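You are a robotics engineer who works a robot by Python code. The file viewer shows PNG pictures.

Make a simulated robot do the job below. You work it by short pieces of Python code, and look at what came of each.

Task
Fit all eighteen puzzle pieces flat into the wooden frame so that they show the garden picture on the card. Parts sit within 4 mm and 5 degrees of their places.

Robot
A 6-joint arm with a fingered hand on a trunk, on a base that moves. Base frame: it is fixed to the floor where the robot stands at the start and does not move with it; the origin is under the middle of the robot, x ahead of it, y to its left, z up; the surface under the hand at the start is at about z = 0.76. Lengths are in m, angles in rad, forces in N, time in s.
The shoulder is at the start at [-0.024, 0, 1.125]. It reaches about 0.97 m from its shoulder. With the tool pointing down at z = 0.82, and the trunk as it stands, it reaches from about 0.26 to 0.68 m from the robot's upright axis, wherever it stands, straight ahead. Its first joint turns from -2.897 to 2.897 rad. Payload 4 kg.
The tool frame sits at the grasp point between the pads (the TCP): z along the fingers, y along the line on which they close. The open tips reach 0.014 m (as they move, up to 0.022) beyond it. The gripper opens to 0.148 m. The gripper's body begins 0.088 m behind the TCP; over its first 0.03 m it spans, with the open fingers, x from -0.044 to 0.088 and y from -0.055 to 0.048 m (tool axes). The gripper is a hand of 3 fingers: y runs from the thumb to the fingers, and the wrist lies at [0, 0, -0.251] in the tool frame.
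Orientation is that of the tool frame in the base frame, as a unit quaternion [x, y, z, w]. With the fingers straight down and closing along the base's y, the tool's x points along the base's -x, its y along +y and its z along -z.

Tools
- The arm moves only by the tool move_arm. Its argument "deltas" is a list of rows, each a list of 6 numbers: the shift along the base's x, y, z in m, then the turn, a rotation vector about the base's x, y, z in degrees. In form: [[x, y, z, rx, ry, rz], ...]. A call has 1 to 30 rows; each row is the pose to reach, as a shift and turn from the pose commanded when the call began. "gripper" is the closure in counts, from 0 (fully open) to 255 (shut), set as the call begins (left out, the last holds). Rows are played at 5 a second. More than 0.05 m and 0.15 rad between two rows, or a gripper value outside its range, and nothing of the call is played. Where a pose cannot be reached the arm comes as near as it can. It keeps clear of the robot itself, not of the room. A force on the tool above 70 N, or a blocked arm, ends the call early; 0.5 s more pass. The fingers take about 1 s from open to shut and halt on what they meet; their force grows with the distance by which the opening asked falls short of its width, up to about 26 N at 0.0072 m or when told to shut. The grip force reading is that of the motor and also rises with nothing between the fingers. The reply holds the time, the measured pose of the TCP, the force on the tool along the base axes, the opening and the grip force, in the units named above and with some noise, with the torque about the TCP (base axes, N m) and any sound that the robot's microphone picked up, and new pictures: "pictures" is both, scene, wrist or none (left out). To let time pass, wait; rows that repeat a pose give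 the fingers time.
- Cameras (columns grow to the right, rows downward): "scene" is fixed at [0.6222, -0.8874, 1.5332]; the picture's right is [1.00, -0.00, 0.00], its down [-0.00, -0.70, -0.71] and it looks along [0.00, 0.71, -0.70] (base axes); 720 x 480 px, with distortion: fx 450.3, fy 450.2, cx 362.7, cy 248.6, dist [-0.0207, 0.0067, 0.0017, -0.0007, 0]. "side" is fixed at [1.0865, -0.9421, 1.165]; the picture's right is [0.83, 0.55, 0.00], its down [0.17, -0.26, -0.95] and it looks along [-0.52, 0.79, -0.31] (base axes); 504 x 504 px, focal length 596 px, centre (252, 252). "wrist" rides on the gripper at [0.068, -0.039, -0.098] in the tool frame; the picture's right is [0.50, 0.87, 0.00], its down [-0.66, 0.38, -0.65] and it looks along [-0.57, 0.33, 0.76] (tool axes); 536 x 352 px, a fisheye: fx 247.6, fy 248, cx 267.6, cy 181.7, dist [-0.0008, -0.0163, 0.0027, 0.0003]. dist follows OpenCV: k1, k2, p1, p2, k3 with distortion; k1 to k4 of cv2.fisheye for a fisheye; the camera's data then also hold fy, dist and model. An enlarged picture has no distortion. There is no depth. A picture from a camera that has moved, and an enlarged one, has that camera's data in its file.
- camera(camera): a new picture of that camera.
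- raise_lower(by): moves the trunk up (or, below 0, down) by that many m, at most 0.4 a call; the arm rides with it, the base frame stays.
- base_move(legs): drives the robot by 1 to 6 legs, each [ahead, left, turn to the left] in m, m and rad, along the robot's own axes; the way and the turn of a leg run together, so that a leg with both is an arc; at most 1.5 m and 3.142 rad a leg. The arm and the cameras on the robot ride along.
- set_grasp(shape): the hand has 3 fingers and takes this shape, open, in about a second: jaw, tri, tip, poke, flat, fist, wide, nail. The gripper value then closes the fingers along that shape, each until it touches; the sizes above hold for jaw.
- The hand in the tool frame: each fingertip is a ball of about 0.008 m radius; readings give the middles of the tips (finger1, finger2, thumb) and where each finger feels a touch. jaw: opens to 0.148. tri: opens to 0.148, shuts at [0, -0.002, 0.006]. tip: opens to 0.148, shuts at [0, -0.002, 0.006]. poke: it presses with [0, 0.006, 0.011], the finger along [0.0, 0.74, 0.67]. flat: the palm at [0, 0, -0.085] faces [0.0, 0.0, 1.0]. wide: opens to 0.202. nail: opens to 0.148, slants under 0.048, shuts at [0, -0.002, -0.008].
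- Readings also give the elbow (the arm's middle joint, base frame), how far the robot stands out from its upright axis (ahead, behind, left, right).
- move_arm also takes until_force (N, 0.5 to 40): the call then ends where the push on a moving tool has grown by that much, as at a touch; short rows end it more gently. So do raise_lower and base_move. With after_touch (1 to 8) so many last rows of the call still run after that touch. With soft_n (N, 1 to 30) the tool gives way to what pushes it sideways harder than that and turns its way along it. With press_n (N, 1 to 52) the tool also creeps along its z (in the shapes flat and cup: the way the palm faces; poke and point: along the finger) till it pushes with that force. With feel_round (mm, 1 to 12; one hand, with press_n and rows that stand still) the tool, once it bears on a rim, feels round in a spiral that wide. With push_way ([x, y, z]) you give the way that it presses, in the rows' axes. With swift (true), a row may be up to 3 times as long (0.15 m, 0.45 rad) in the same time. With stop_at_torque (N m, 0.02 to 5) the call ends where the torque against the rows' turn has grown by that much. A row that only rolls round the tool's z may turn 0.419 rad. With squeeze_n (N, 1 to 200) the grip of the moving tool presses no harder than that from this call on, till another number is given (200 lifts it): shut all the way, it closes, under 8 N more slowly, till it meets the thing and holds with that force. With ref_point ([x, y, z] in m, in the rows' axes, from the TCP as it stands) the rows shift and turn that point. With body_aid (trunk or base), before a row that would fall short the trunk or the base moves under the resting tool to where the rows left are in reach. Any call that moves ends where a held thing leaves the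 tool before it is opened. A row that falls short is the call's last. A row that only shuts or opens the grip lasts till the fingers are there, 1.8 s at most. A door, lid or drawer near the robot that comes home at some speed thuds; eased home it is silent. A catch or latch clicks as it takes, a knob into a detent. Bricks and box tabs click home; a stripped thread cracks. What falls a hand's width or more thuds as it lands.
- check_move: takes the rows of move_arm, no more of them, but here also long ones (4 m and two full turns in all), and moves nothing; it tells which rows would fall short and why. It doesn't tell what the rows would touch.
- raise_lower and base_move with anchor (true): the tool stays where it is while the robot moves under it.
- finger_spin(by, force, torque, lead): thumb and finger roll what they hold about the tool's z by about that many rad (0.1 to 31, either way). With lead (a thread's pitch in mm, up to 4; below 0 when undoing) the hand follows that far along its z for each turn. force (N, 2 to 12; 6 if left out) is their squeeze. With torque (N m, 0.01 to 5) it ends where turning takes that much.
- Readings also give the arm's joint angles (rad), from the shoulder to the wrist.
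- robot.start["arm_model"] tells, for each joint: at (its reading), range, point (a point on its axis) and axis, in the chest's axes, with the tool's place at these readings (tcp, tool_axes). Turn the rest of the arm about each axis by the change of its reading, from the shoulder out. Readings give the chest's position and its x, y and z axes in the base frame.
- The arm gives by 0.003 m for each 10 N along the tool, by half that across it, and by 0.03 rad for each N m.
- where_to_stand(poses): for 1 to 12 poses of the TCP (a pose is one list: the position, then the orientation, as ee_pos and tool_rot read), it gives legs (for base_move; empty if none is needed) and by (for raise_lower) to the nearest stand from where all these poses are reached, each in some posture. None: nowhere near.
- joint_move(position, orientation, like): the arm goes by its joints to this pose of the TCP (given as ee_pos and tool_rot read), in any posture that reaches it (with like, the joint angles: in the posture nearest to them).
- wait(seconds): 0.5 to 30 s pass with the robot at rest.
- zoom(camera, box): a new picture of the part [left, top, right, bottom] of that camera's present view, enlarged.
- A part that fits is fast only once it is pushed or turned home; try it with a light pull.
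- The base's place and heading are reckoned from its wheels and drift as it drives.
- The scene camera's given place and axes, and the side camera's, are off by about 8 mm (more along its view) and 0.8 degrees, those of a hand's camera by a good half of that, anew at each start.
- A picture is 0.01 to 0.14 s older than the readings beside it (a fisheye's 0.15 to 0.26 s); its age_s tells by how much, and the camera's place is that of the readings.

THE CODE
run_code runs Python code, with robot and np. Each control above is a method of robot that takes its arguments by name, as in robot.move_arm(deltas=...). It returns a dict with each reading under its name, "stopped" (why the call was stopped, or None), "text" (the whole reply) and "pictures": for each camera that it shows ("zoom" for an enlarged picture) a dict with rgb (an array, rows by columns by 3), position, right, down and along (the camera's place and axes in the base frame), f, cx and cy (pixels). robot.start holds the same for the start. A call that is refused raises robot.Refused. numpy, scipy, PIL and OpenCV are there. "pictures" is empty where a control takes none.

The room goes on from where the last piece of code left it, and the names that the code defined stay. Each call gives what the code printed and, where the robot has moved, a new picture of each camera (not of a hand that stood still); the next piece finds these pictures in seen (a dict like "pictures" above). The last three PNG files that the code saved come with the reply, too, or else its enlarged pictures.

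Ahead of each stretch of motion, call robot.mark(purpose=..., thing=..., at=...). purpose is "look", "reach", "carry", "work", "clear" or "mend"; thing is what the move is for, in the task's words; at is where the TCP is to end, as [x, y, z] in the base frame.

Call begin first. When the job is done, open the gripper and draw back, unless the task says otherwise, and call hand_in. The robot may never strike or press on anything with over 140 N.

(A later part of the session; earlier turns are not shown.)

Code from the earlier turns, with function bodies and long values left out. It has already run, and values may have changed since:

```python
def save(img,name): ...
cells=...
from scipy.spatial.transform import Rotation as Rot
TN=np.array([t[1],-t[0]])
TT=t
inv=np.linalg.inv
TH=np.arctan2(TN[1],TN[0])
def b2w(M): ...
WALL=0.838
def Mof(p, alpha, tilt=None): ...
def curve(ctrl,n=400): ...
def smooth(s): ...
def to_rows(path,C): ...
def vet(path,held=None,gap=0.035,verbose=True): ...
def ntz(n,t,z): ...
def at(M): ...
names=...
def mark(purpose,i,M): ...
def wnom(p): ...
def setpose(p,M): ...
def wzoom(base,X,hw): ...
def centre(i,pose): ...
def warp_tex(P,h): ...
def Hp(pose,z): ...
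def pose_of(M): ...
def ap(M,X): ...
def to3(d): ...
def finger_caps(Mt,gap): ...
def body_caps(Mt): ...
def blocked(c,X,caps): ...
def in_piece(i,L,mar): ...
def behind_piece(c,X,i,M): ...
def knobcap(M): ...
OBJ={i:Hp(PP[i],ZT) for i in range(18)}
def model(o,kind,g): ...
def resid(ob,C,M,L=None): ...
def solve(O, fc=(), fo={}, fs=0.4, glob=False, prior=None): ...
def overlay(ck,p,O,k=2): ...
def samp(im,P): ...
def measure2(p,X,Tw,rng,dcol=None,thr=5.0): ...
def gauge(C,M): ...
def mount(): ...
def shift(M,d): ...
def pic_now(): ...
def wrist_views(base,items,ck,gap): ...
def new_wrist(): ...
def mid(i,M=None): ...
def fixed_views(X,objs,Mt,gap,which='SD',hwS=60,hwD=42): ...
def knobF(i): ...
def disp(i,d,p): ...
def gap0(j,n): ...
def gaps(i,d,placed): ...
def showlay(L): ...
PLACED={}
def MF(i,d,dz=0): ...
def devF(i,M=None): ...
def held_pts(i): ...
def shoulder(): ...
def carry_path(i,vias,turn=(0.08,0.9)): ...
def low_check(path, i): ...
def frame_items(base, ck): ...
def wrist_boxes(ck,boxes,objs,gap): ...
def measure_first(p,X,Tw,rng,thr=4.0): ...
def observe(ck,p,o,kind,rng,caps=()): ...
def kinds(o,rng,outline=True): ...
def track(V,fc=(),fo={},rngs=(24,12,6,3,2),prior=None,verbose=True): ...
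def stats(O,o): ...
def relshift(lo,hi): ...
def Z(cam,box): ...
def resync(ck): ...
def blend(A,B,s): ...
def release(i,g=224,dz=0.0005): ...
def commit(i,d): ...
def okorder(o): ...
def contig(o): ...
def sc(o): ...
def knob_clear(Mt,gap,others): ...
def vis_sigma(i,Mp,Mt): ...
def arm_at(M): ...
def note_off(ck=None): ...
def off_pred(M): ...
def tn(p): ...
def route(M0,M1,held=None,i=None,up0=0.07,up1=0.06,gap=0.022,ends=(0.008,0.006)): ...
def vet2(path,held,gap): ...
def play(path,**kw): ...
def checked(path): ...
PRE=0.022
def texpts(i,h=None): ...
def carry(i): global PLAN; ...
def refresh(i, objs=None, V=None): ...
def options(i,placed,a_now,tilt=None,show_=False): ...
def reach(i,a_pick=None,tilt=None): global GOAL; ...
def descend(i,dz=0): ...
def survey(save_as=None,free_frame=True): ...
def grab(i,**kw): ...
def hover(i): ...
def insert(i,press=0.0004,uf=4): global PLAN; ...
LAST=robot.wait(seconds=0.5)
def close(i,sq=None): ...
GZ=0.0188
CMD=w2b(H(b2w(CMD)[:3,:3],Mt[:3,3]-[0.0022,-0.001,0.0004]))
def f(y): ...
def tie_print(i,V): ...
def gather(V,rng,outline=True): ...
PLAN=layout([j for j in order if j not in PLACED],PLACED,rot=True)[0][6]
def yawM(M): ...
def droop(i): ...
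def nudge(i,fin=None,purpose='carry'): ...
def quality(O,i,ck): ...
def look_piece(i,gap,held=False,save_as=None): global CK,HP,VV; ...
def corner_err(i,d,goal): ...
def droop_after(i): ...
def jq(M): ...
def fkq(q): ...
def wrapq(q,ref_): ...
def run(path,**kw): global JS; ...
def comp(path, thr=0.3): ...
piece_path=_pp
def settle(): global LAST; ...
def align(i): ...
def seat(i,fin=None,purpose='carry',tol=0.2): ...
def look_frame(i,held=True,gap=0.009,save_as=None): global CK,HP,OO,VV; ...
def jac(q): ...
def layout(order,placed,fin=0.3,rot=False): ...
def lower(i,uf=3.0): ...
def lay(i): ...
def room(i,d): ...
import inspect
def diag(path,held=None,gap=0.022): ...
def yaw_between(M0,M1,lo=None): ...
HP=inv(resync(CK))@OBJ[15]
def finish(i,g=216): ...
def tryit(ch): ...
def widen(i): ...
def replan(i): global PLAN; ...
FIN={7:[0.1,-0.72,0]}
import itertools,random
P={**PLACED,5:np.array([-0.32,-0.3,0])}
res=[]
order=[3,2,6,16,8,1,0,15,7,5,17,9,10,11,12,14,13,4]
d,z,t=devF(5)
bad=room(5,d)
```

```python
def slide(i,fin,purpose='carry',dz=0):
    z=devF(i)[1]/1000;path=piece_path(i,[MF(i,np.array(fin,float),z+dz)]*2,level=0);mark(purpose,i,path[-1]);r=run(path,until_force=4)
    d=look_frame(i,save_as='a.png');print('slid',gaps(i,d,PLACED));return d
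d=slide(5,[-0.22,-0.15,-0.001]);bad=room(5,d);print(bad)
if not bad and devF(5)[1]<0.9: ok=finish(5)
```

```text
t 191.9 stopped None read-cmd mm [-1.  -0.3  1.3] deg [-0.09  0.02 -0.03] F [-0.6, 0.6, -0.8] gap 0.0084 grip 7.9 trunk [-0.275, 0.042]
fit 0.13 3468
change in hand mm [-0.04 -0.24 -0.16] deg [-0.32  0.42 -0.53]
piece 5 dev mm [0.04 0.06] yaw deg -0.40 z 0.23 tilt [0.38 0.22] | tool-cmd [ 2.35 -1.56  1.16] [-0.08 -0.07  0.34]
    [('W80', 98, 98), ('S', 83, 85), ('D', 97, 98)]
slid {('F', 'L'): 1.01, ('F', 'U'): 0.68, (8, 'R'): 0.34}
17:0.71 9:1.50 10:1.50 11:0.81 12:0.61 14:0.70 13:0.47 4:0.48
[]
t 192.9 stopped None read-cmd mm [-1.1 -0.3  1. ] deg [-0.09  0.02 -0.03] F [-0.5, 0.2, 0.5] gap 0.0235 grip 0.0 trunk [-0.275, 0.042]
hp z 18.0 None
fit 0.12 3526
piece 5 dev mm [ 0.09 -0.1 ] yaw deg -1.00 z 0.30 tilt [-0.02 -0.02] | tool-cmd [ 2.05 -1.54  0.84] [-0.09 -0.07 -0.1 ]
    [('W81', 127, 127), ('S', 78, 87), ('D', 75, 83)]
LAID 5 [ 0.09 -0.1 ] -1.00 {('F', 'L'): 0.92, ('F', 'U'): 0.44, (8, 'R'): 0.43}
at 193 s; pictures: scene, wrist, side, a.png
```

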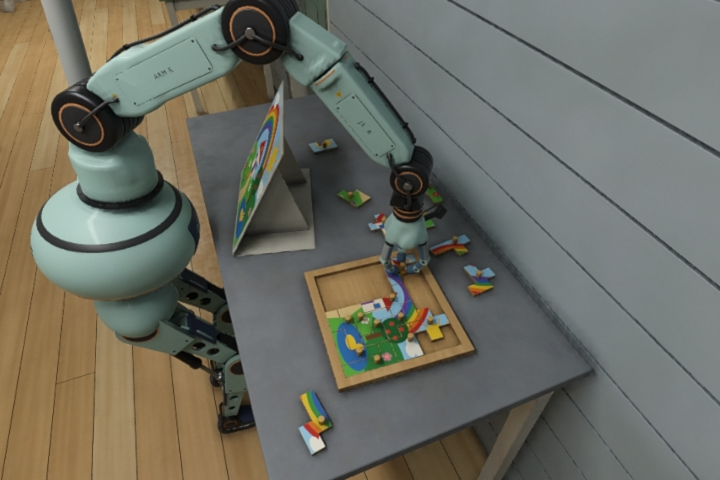

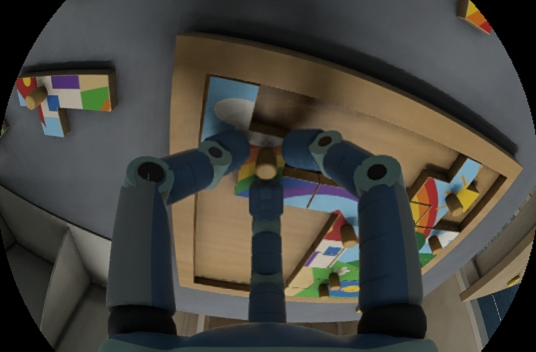

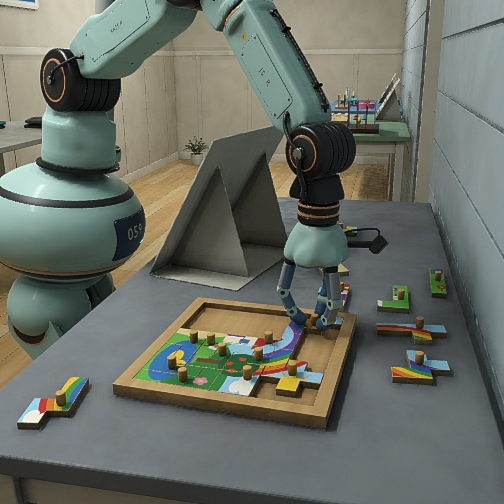

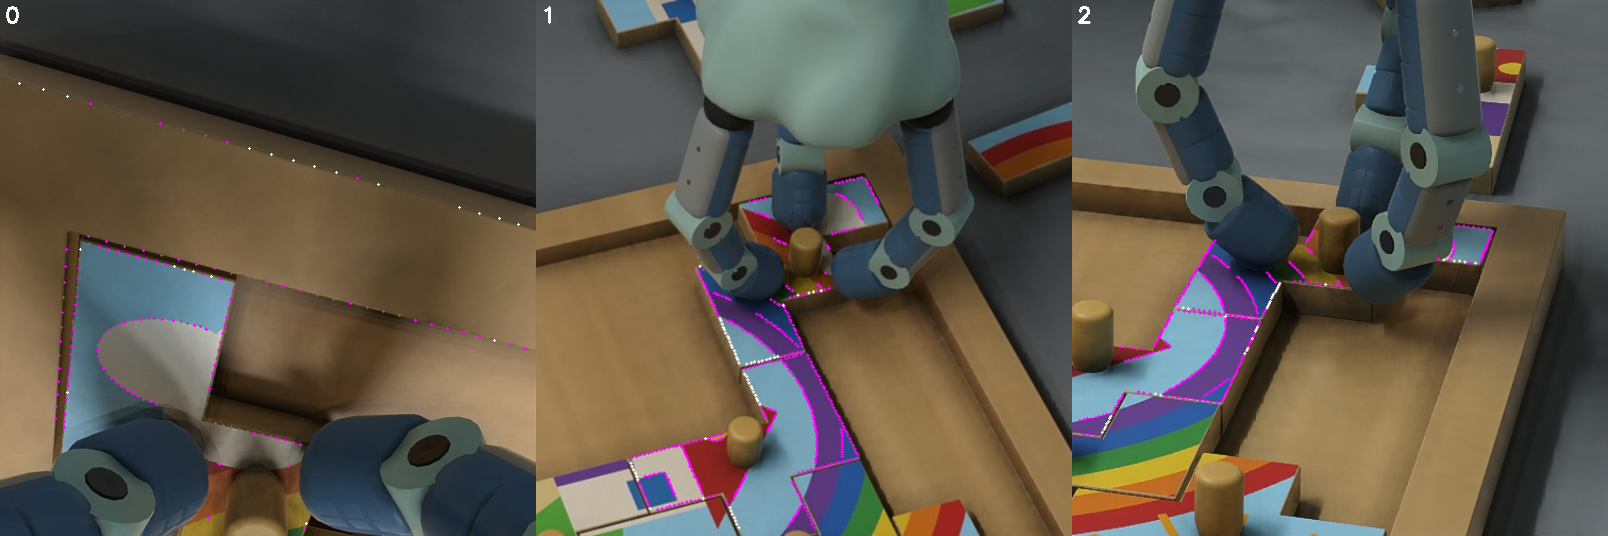

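```python
rest=[j for j in order if j not in PLACED];a=tryit({})
for j in rest:print(j,a[j]['fin'].round(3),a[j]['ins'].round(3))
tryit({5:[-0.1,-0.1,-0.005]});tryit({5:[-0.2,-0.1,0]});tryit({5:[-0.3,-0.2,-0.003]})
print(cells[17],cells[5],cells[13]);
for o in options(17,list(PLACED),LAST['joint angles'][6])[:8]:print(np.round(o,3))
```

```text
{} 79.89 17:0.73 9:1.50 10:1.50 11:0.82 12:0.61 14:0.51 13:0.25 4:0.48
17 [ 0.501  0.29  -0.   ] [ 0.929  0.29  -0.   ]
9 [-0.757 -0.682 -0.   ] [ 0.443  0.483 -0.   ]
10 [-0.247 -0.717 -0.   ] [-0.97   0.483 -0.   ]
11 [-0.502 -0.717 -0.   ] [-0.502 -0.202 -0.   ]
12 [-0.2   -0.682 -0.   ] [-0.2  -0.67 -0.  ]
14 [-0.544 -0.729 -0.   ] [-0.544 -0.729 -0.   ]
13 [ 0.186 -0.    -0.   ] [ 0.186 -0.    -0.   ]
4 [ 0.253  0.164 -0.   ] [ 0.253  0.164 -0.   ]
{5: [-0.1, -0.1, -0.005]} 87.60 17:0.81 9:1.50 10:1.50 11:0.82 12:0.61 14:0.66 13:0.58 4:0.48
{5: [-0.2, -0.1, 0]} 88.81 17:0.84 9:1.50 10:1.50 11:0.82 12:0.61 14:0.71 13:0.73 4:0.48
{5: [-0.3, -0.2, -0.003]} 88.07 17:0.87 9:1.50 10:1.50 11:0.82 12:0.61 14:0.60 13:0.72 4:0.48
[(2, 1), (1, 0), (2, 0), (3, 1), (4, 1)] [(1, 1), (0, 0), (0, 1), (1, 2), (2, 2)] [(5, 0), (4, 0), (3, 0), (6, 0), (5, 1)]
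[  1.439  90.    283.101   0.086   5.667   0.215   0.466   2.137  -0.11   85.351 164.229]
[  1.497  80.    273.101   0.082   4.918   0.215   0.466   2.312   0.064  95.352 164.231]
[  1.762 200.     33.101   0.115   4.918   0.215   0.431   0.217  -2.03   24.64  164.231]
[  1.787 210.     43.101   0.125   5.667   0.215   0.44    0.043  -2.205  34.638 164.234]
[  1.949 100.    293.101   0.095   2.033   0.215   0.466   1.963  -0.285  75.351 164.227]
[  2.056 330.    163.101   0.096   5.667   0.215   0.466  -2.051   1.984 154.633 195.744]
[  2.064 320.    153.101   0.094   4.918   0.215   0.466  -1.877   2.159 144.632 195.744]
[  2.304 220.     53.101   0.133   2.033   0.215   0.451  -0.132  -2.379  44.637 164.237]
at 193 s; pictures: none, as the robot has not moved
```

```python
grab(17);survey()
```

```text
17 [  1.44  90.   283.1    0.09   5.67   0.22   0.47   2.14  -0.11  85.35 164.23]
route rows 16 easel 0.160 wall 0.144 turn -87
t 196.5 stopped None read-cmd mm [-1.4  0.5  1.1] deg [-0.08 -0.08  0.2 ] F [0.1, 0.0, 0.8] gap 0.0238 grip 0.1 trunk [-0.275, 0.042]
knob in tool mm [ 1.07 -0.   43.35] | (np.int64(86), 87) W82 tex n87 0.11/0.21; W82 edge n99 -0.05/0.23 | tool-cmd [ 2.4 -1.5  3.6]
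down by picture -24.6 by model -22.0
t 197.8 stopped None read-cmd mm [-0.4  0.8  1. ] deg [ 0.08 -0.08 -0.2 ] F [0.2, -0.9, 0.0] gap 0.0238 grip 0.0 trunk [-0.275, 0.042]
t 199.2 stopped None read-cmd mm [-0.6  1.   0.9] deg [ 0.08 -0.08 -0.28] F [-0.3, -0.1, -0.1] gap 0.0096 grip 10.4 trunk [-0.275, 0.042]
[[0.0066, 0.0036, 0.0047], [-0.005, 0.0043, 0.0052], [-0.0003, -0.0039, 0.0051]] [[0.011, 0.0061, 0.0046], [-0.0103, 0.0057, 0.005], [-0.0009, -0.0101, 0.005]]
moved by the grip mm [-0.51  1.57  0.68] deg [-0.59  0.91  1.28]
knob in tool mm [ 0.39  1.23 17.2 ] | (np.int64(25), 35) D tex n45 0.01/0.09; D edge n71 0.35/0.36; S tex n26 -0.00/0.04; S edge n45 -0.88/0.88; W83 tex n29 0.01/0.14; W83 edge n55 -0.14/0.18 | tool-cmd [ 2.4 -2.3  0.7]
frame moved [-0.06  0.01 -0.13]
  3: 0.44 -0.65 0.12°  ;  2: 0.63 -0.33 0.14°  ;  6: 0.10 -0.89 -0.16°  ;  16: 0.13 -0.61 0.24°  ;  8: -0.10 -0.46 0.26°  ;  1: -0.32 -0.64 0.06°  ;  0: 0.21 -0.64 0.20°  ;  15: 0.10 0.01 0.34°  ;  7: 0.06 -0.37 0.11°  ;  5: 0.04 -0.13 -1.02°  ;
at 199 s; pictures: scene, wrist, side, a.png, b.png
```

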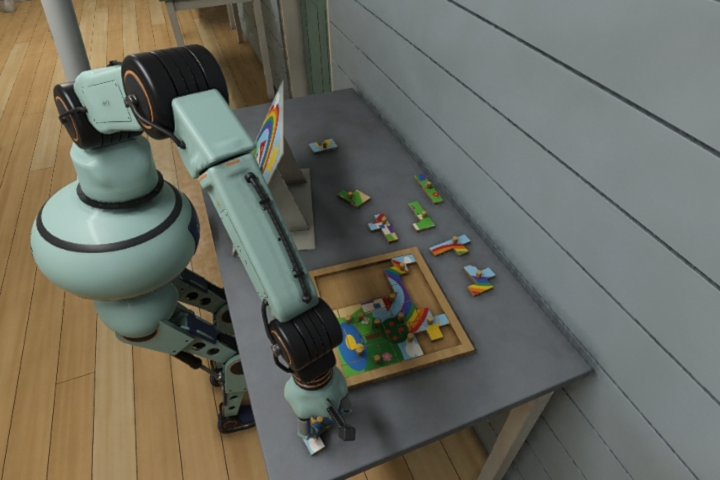

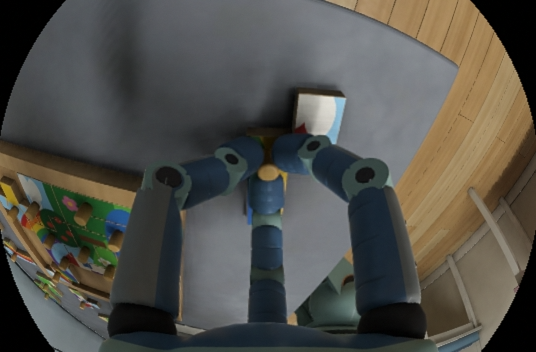

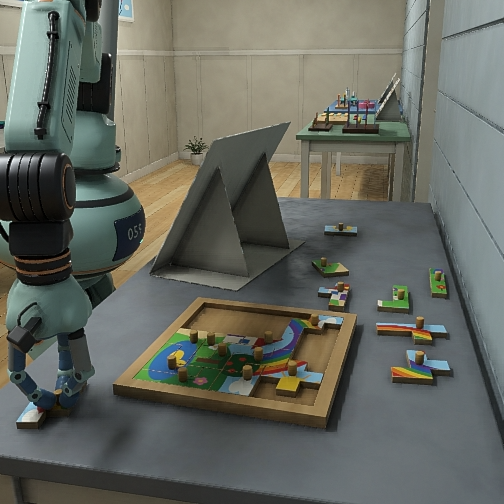

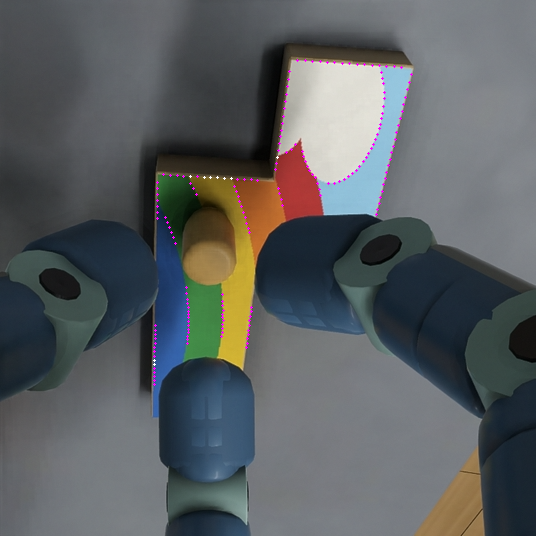

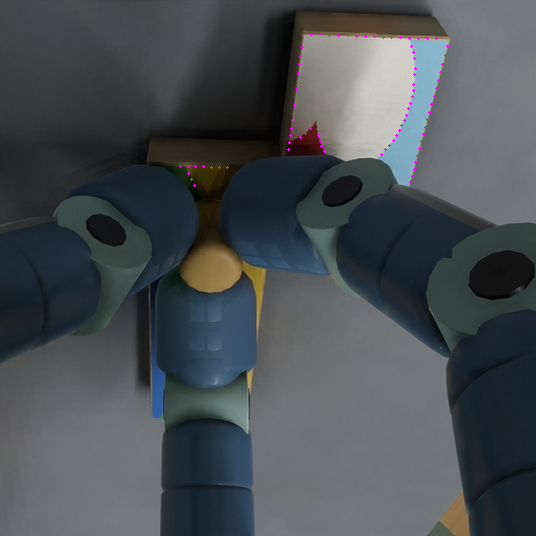

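```python
hover(17)
```

```text
plan {'fin': array([ 0.4688,  0.2746, -0.    ]), 'ins': array([ 1.6128,  0.1556, -0.0009]), 'c': np.float64(0.6594921371712172)}
route rows 25 easel 0.164 wall 0.197 turn 165
over knobs 0.014
t 204.6 stopped None read-cmd mm [ 0.1 -1.4  0.8] deg [ 0.02 -0.32 -0.09] F [0.0, -0.3, -0.3] gap 0.0095 grip 10.5 trunk [-0.275, 0.042]
fit 0.11 4314
change in hand mm [-0.1  -0.17  0.15] deg [-0.41  0.07 -0.04]
piece 17 dev mm [ 1.68 -0.02] yaw deg -0.30 z 15.47 tilt [0.09 0.04] | tool-cmd [ 2.55 -0.73  1.48] [ 0.13 -0.35 -0.2 ]
    [('W84', 57, 73), ('S', 81, 83), ('D', 151, 152)]
{(5, 'L'): 1.64, (5, 'D'): 0.64, ('F', 'U'): 0.84, (8, 'D'): 0.58}
at 205 s; pictures: scene, wrist, side, a.png
```

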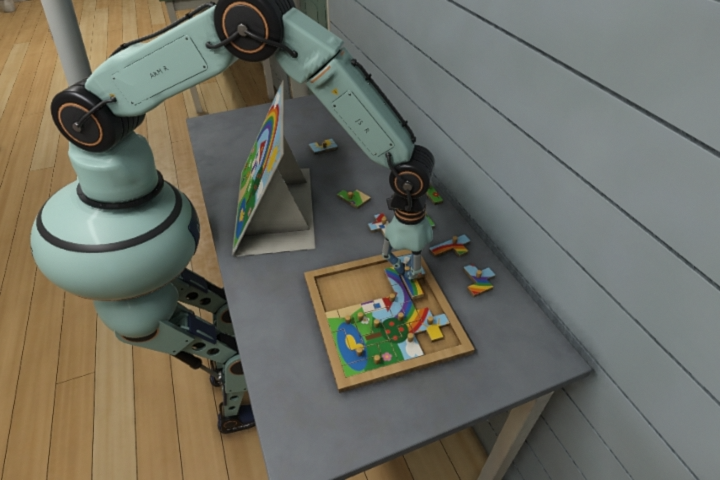

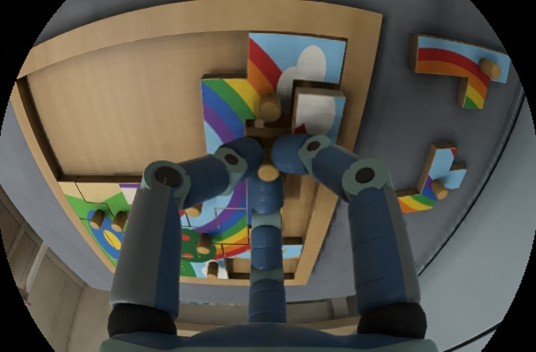

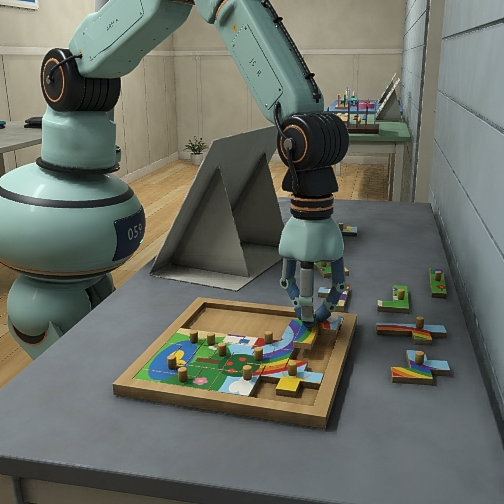

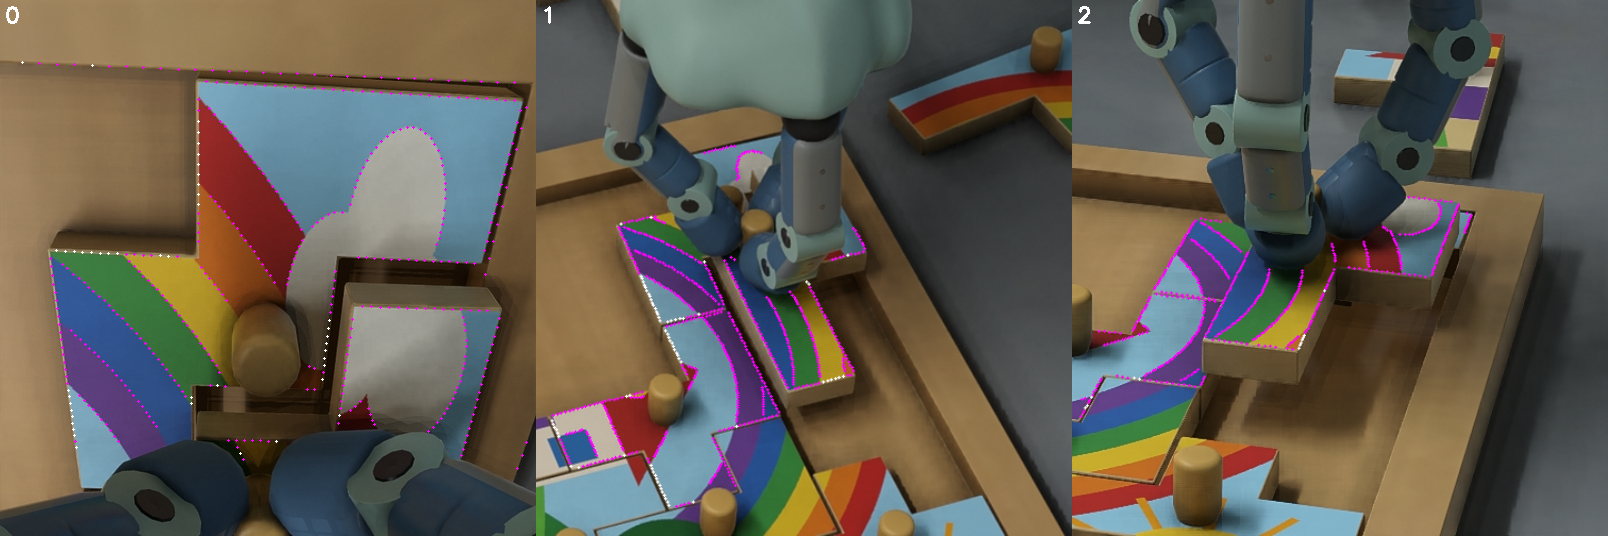

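```python
FIN[17]=[-0.85,0.1,0];ok=lay(17)
```

```text
plan {'fin': array([-0.85,  0.1 ,  0.  ]), 'ins': array([ 1.6771,  0.1627, -0.0009]), 'c': np.float64(0.6525531747576753)} {(5, 'L'): 1.47, (5, 'D'): 0.65, ('F', 'U'): 0.82, (8, 'D'): 1.04}
t 207.0 stopped None read-cmd mm [0.  0.  2.3] deg [ 0.05  0.   -0.07] F [-0.3, 0.0, 3.0] gap 0.0095 grip 9.7 trunk [-0.275, 0.042]
fit 0.12 4237
  neighbour 5 now [-0.5   0.04] -0.03 change [-0.61  0.16  0.98]
change in hand mm [-0.06  0.09  0.17] deg [ 0.18 -0.13  0.11]
piece 17 dev mm [-0.97  0.48] yaw deg 0.14 z 0.32 tilt [0.09 0.22] | tool-cmd [ 2.91 -0.58  1.42] [ 0.14  0.03 -0.17]
    [('W85', 55, 71), ('S', 80, 83), ('D', 152, 152)]
lowered {(5, 'L'): -0.03, (5, 'D'): 0.9, ('F', 'U'): 0.5, (8, 'D'): 1.6}
9:1.50 10:1.50 11:0.82 12:0.61 14:0.55 13:0.47 4:0.48
t 208.4 stopped None read-cmd mm [0.3 0.8 1.5] deg [ 0.05  0.   -0.07] F [-0.2, 0.5, -0.6] gap 0.0242 grip 0.0 trunk [-0.275, 0.042]
hp z 16.9 None
fit 0.13 4238
piece 17 dev mm [-0.89  0.46] yaw deg 0.13 z 0.40 tilt [0.14 0.32] | tool-cmd [ 2.85 -0.52 -0.24] [ 0.15  0.   -0.18]
    [('W86', 42, 47), ('S', 78, 78), ('D', 141, 141)]
LAID 17 [-0.89  0.46] 0.13 {(5, 'L'): 0.05, (5, 'D'): 0.9, ('F', 'U'): 0.52, (8, 'D'): 1.59}
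at 208 s; pictures: scene, wrist, side, a.png
```

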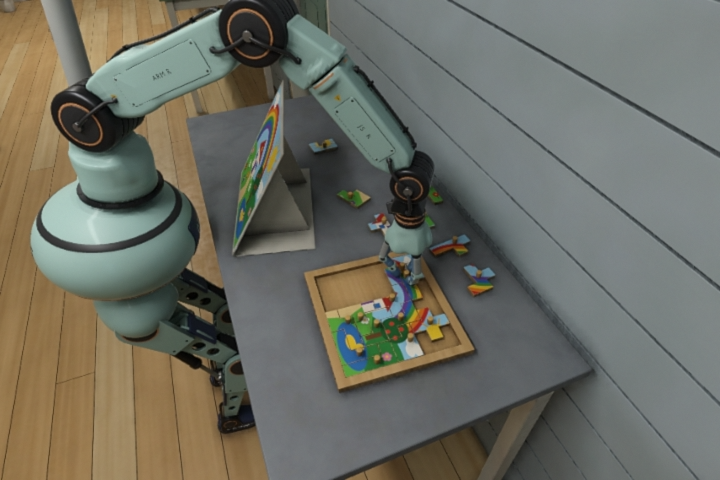

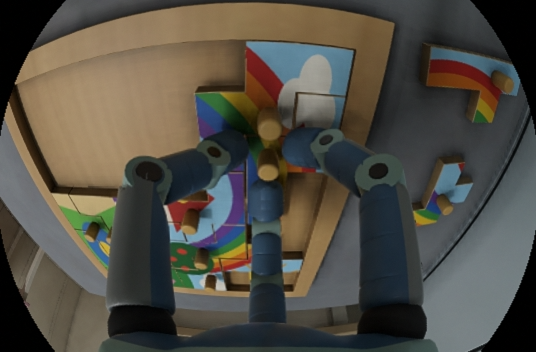

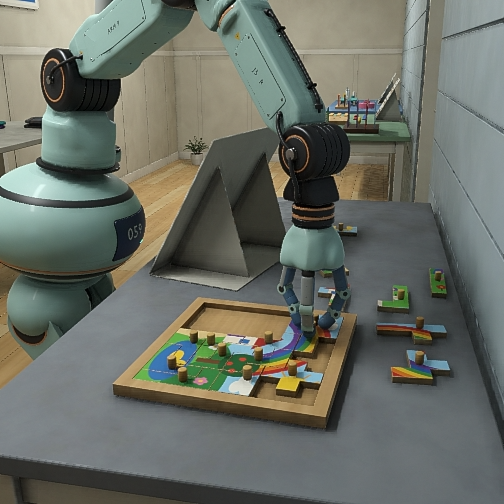

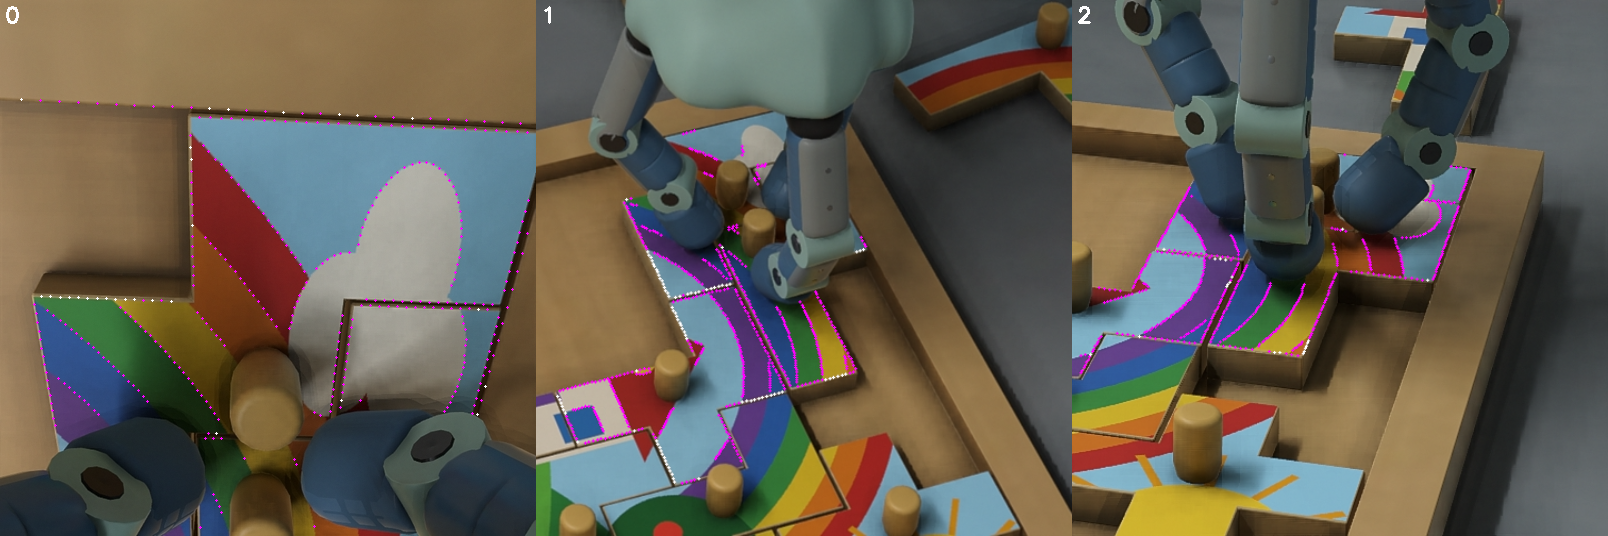

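```python
print(cells[9],names[9],tn(OBJ[9][:3,3]),np.degrees(pose_of(OBJ[9])[2]-TH),np.degrees(pose_of(MF(9,np.zeros(3),0))[2]-TH),WALL)
print([tn(p).round(3) for p in ap(OBJ[9],held_pts(9)@inv(HP)[:3,:3].T*0+0)][:1] if False else '')
TT3=np.r_[TT,0]
for td in(6,7,8):
    tilt=-TT3*np.radians(td);Mg=Mof(OBJ[9][:3,3]+[0,0,GZ],120,tilt);print(td,'finger dir',Mg[:3,2].round(3),'n comp',Mg[:2,2]@TN)
tilt=-TT3*np.radians(7)
for o in options(9,list(PLACED),LAST['joint angles'][6],tilt)[:14]:print(np.round(o,3))
Z('side',[400,240,480,320]);Z('scene',[390,160,480,220])
```

```text
[(0, 6), (0, 4), (0, 5), (0, 7), (0, 8)] I piece with flowers [ 0.7884 -0.1774] 88.26715446152546 -3.955664713969182 0.838

6 finger dir [ 0.098  0.038 -0.995] n comp 0.1045284632676535
7 finger dir [ 0.114  0.044 -0.993] n comp 0.12186934340514748
8 finger dir [ 0.13  0.05 -0.99] n comp 0.13917310096006547
[  0.807  30.    122.223   0.069  82.489   0.086   0.01   -0.098   1.194  30.584 105.455]
[  0.811  20.    112.223   0.07   84.066   0.086   0.01    0.077   1.369  20.585 105.456]
[  0.972  10.    102.223   0.087  82.167   0.086   0.01    0.251   1.543  10.587 105.458]
[  0.976   0.     92.223   0.088  81.881   0.086   0.006   0.426   1.718   0.588 105.461]
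[  0.985  40.    132.223   0.086  80.592   0.086   0.01   -0.272   1.02   40.582 105.454]
[  1.035 150.    242.223   0.059  82.489   0.086   0.01   -2.192  -0.9   150.577 105.479]
[  1.057 140.    232.223   0.067  84.066   0.086   0.01   -2.018  -0.725 140.576 105.476]
[  1.178 160.    252.223   0.067  80.592   0.086   0.01   -2.367  -1.074 160.578 105.483]
[  1.247 130.    222.223   0.092  82.167   0.086   0.01   -1.843  -0.551 130.576 105.472]
[  1.313  50.    142.223   0.118  80.575   0.086   0.008  -0.447   0.845  50.581 105.454]
[  1.334  60.    152.223   0.119  82.439   0.086   0.004  -0.621   0.671  60.579 105.454]
[  1.468 170.    262.223   0.09   80.575   0.086   0.008  -2.541  -1.249 170.579 105.486]
[  1.636 120.    212.223   0.137  81.881   0.086   0.006  -1.668  -0.376 120.576 105.468]
[  1.97  180.    272.223   0.134  82.439   0.086   0.004  -2.716  -1.423 180.581 105.489]
at 208 s; pictures: 1328_zoom.png, 1329_zoom.png
```

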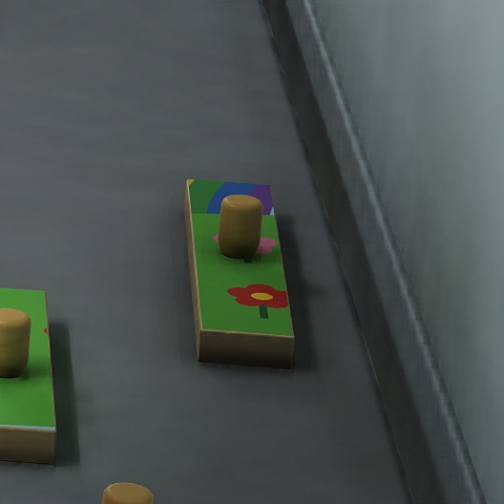

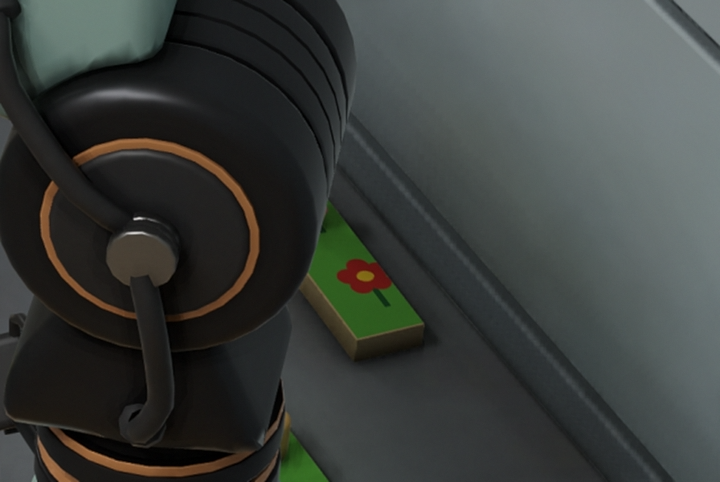

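```python
tilt9=-TT3*np.radians(7.5)
G1=Mof(OBJ[9][:3,3]+[0,0,GZ+0.0005]-np.r_[TN,0]*0.0008,120,tilt9);M1=shift(G1,[0,0,PRE]);M1=shift(M1,-off_pred(M1))
path=route(b2w(CMD),M1,up1=0.045,ends=(0.006,0.003));diag(path+[shift(M1,[0,0,-PRE])])
print(robot.check_move(deltas=to_rows(path+[shift(M1,[0,0,-PRE])],CMD))['text'])
```

```text
route rows 13 easel 0.104 wall 0.014 turn 31
[ 0.583 -0.458] 0.807 a 89 [ 0.55  0.89  0.    1.44  0.09  0.69 -0.07] 0.0001 [0.163 0.197]
[ 0.586 -0.455] 0.829 a 89 [ 0.55  0.85  0.    1.45  0.09  0.72 -0.07] 0.0000 [0.172 0.194]
[ 0.601 -0.434] 0.848 a 91 [ 0.51  0.81  0.    1.45  0.08  0.74 -0.06] 0.0000 [0.177 0.181]
[ 0.626 -0.399] 0.855 a 95 [ 0.44  0.8   0.    1.44  0.07  0.75 -0.04] 0.0000 [0.179 0.159]
[ 0.654 -0.36 ] 0.857 a 99 [ 0.36  0.81  0.    1.41  0.06  0.75 -0.04] 0.0000 [0.18  0.136]
[ 0.681 -0.322] 0.857 a 104 [ 0.29  0.82  0.    1.36  0.05  0.76 -0.04] 0.0000 [0.175 0.111]
[ 0.709 -0.284] 0.856 a 109 [ 0.22  0.86  0.    1.29  0.04  0.77 -0.05] 0.0000 [0.167 0.086]
[ 0.735 -0.247] 0.852 a 113 [ 0.16  0.9   0.    1.21  0.03  0.79 -0.06] 0.0000 [0.158 0.062]
[ 0.756 -0.217] 0.848 a 117 [ 0.11  0.95  0.    1.12  0.03  0.82 -0.07] 0.0000 [0.145 0.041]
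[ 0.773 -0.194] 0.841 a 119 [ 0.08  1.    0.    1.04  0.02  0.85 -0.06] 0.0000 [0.13  0.026]
[ 0.783 -0.18 ] 0.828 a 120 [ 0.05  1.04  0.    0.98  0.02  0.86 -0.06] 0.0000 [0.116 0.016]
[ 0.785 -0.177] 0.815 a 120 [ 0.05  1.07  0.    0.95  0.02  0.85 -0.06] 0.0002 [0.107 0.014]
[ 0.785 -0.177] 0.809 a 120 [ 0.05  1.09  0.    0.95  0.02  0.84 -0.06] 0.0000 [0.104 0.014]
[ 0.785 -0.177] 0.787 a 120 [ 0.05  1.13  0.    0.93  0.02  0.82 -0.06] 0.0000 [0.091 0.014]
every row is in reach
fingertips at the last pose, as now bent (base frame): [[0.797, 0.136, 0.783], [0.81, 0.105, 0.782], [0.777, 0.11, 0.78]]
at 208 s; pictures: scene, wrist, side
```

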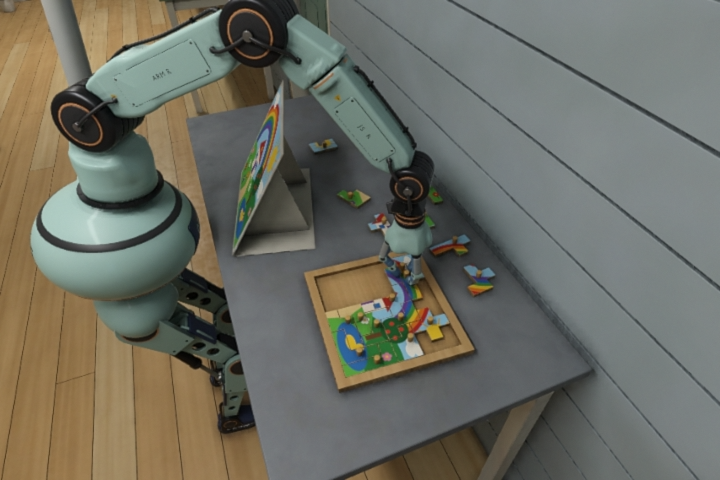

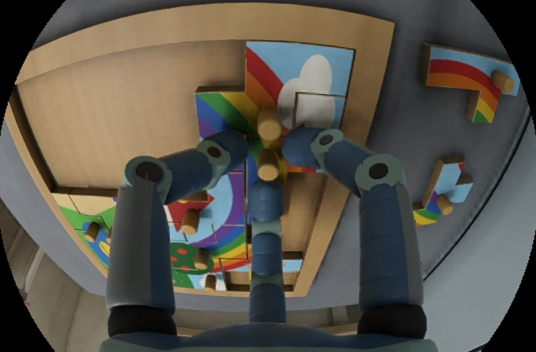

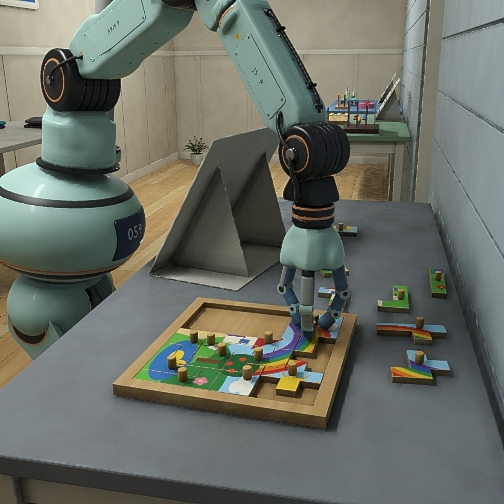

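```python
GOAL=G1;mark('reach',9,G1);r=play(path,gripper=216)
if not r['stopped']:
    look_piece(9,0.022,save_as='a.png');save(Z('side',[360,80,504,320])['rgb'],'b.png')
```

```text
t 211.5 stopped None read-cmd mm [-0.7 -0.2  1.8] deg [ 0.02  0.   -0.25] F [1.4, -0.3, 0.0] gap 0.0243 grip 0.0 trunk [-0.275, 0.042]
knob in tool mm [-0.04 -3.31 40.69] | (np.int64(118), 118) W87 tex n118 0.03/0.17; W87 edge n140 0.04/0.09 | tool-cmd [1.  0.  1.1]
at 211 s; pictures: scene, wrist, side, a.png, b.png
```

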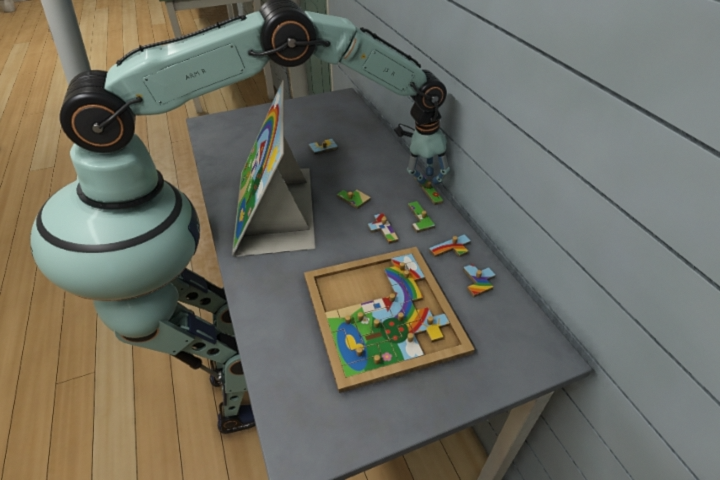

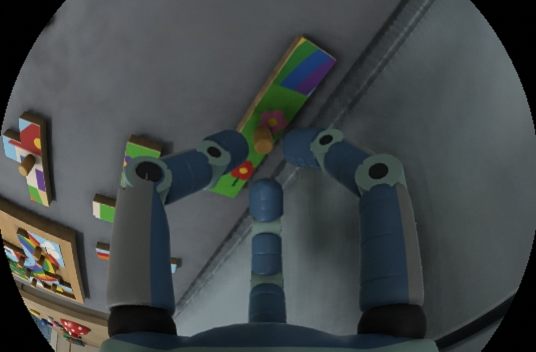

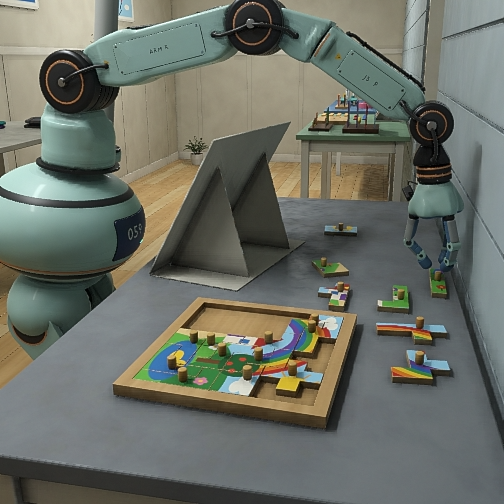

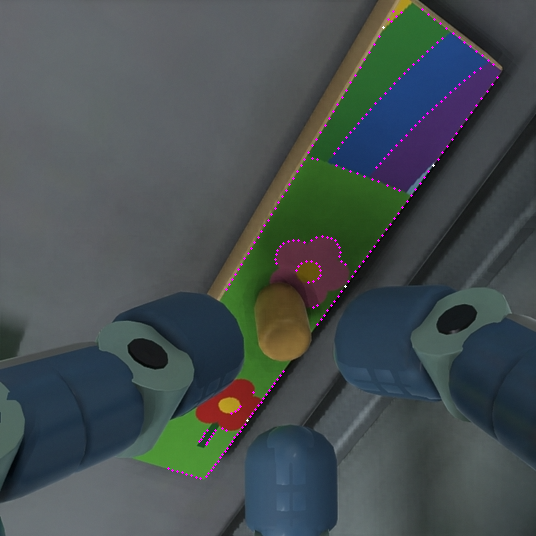

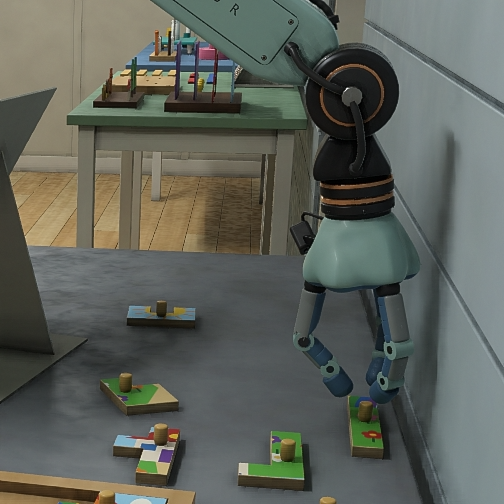

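```python
src=inspect.getsource(descend).replace("def descend(i,dz=0):","def descend(i,dz=0,off=(0,0,0)):").replace("e=OBJ[i][:3,3]+[0,0,GZ+dz]-Mt[:3,3]","e=OBJ[i][:3,3]+off+[0,0,GZ+dz]-Mt[:3,3]");exec(src)
r=descend(9,dz=0.0005,off=-np.r_[TN,0]*0.0008)
if not r['stopped']:
    r=close(9);look_piece(9,0.009,held=True,save_as='b.png');print(np.degrees(Rot.from_matrix(HP[:3,:3]@np.diag([-1.,1,-1])).as_rotvec()).round(1),np.degrees(np.arccos(-HP[2,2])));survey()
```

```text
down by picture -21.5 by model -22.0
t 212.9 stopped None read-cmd mm [0.4 1.  2.3] deg [ 0.02  0.   -0.25] F [0.2, 0.2, -0.7] gap 0.0243 grip 0.0 trunk [-0.275, 0.042]
t 214.4 stopped None read-cmd mm [0.4 1.  2.4] deg [ 0.02  0.   -0.25] F [-0.4, 0.2, 0.0] gap 0.0102 grip 6.6 trunk [-0.275, 0.042]
[[0.0058, 0.003, 0.0044], [-0.005, 0.0024, 0.0055], [0.0004, -0.0062, 0.0056]] [[0.011, 0.0052, 0.0055], [-0.0095, 0.0059, 0.0052], [0.0003, -0.0109, 0.005]]
moved by the grip mm [1.23 1.31 0.56] deg [-0.01 -2.69  0.13]
knob in tool mm [ 0.18 -0.46 19.1 ] | (np.int64(50), 106) D tex n58 0.01/0.12; D edge n90 -0.00/0.35; S tex n66 -0.11/0.17; S edge n98 0.12/0.17; W88 tex n103 0.09/0.16; W88 edge n82 -0.10/0.15 | tool-cmd [0.6 1.  1.3]
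[  3.9   3.6 -88.6] 4.831875605597454
frame moved [-0.05 -0.02  0.04]
  3: 0.43 -0.64 0.14°  ;  2: 0.62 -0.32 0.15°  ;  6: 0.09 -0.87 -0.18°  ;  16: 0.14 -0.61 0.24°  ;  8: -0.09 -0.45 0.25°  ;  1: -0.32 -0.63 0.07°  ;  0: 0.20 -0.64 0.20°  ;  15: 0.10 0.01 0.34°  ;  7: 0.06 -0.37 0.11°  ;  5: -0.61 0.01 -0.06° change [-0.14 -0.03 -0.05] ;  17: -1.00 0.49 0.09°  ;
at 214 s; pictures: scene, wrist, side, b.png
```

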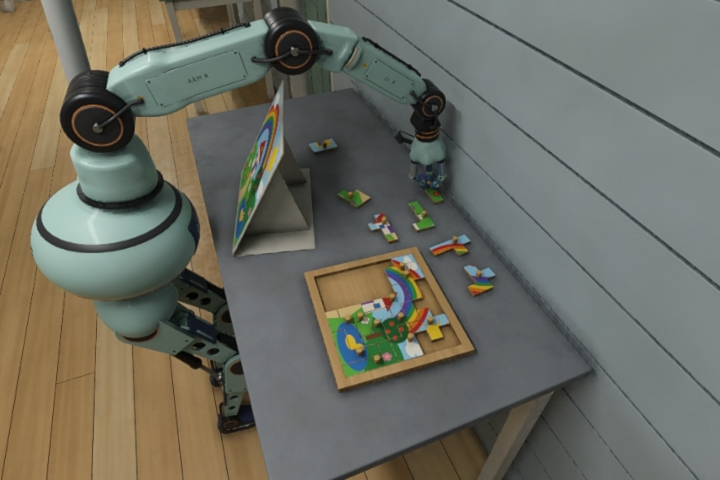

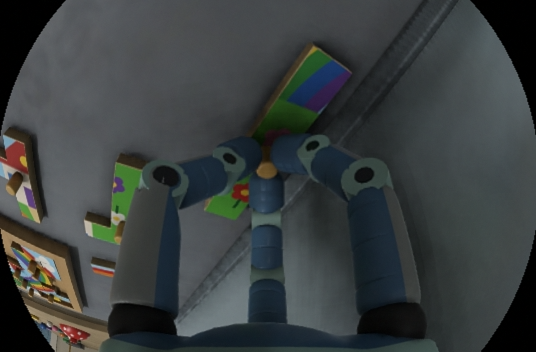

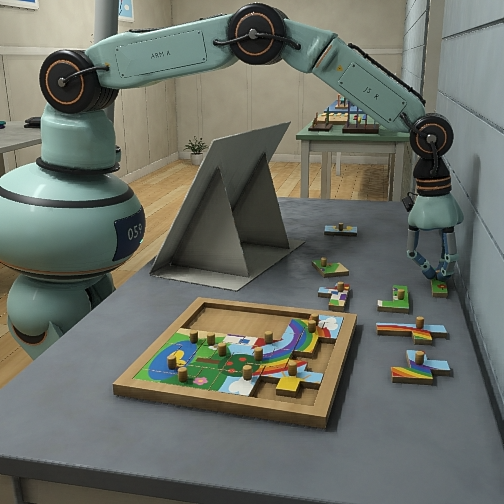

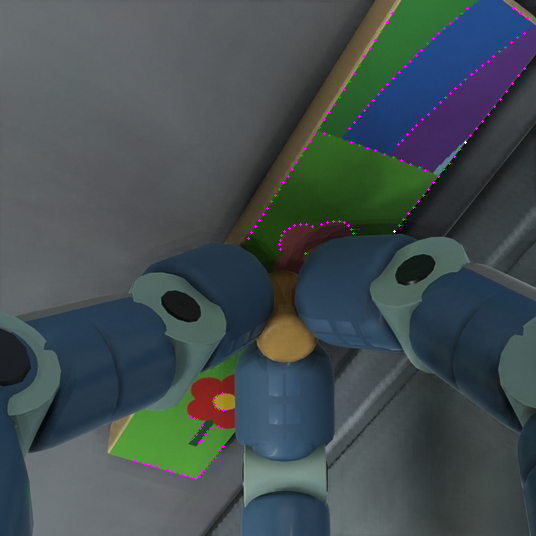

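```python
FIN[9]=[-1.0,-1.0,0];hover(9)
```

```text
plan {'fin': array([-1., -1.,  0.]), 'ins': array([62.3152, 62.0054, -0.    ]), 'c': np.float64(63.022607904444364)}
route rows 17 easel 0.098 wall 0.013 turn -93
over knobs -0.014
Traceback (most recent call last):
  File "code121", line 1, in <module>
    FIN[9]=[-1.0,-1.0,0];hover(9)
                         ~~~~~^^^
  File "code54", line 2, in hover
    r=carry(i)
AssertionError
at 214 s; pictures: none, as the robot has not moved
```

```python
src=inspect.getsource(widen).replace("np.log(np.exp(-G(x)/0.22).sum())*0.22","np.log(np.exp(-G(x)/0.22).sum()+np.exp(-1.3/0.22))*0.22").replace("0.01*x[2]**2","0.04*x[2]**2");exec(src)
replan(9);print(PLAN,gaps(9,PLAN['ins'],PLACED));assert np.abs(PLAN['ins'][:2]).max()<3
hover(9)
```

```text
{'fin': array([-1., -1.,  0.]), 'ins': array([ 1.6145,  1.4249, -0.0001]), 'c': np.float64(2.441148650969544)} {('F', 'L'): 2.67, ('F', 'D'): 2.44}
plan {'fin': array([-1., -1.,  0.]), 'ins': array([ 1.6145,  1.4249, -0.0001]), 'c': np.float64(2.441148650969544)}
route rows 17 easel 0.068 wall 0.013 turn -93
over knobs 0.040
t 218.2 stopped None read-cmd mm [1.3 0.6 1.7] deg [ 0.16  0.02 -0.2 ] F [0.4, 0.4, -0.6] gap 0.0106 grip 7.5 trunk [-0.275, 0.042]
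fit 0.13 4606
change in hand mm [-0.17  0.17  0.09] deg [0.5  0.27 0.16]
piece 9 dev mm [1.54 2.22] yaw deg -0.06 z 15.13 tilt [ 0.27 -0.64] | tool-cmd [ 2.76 -1.16  1.32] [ 0.04 -0.13 -0.22]
    [('W89', 196, 199), ('S', 111, 114), ('D', 131, 134)]
{('F', 'L'): 2.54, ('F', 'D'): 3.23}
at 219 s; pictures: scene, wrist, side, a.png
```

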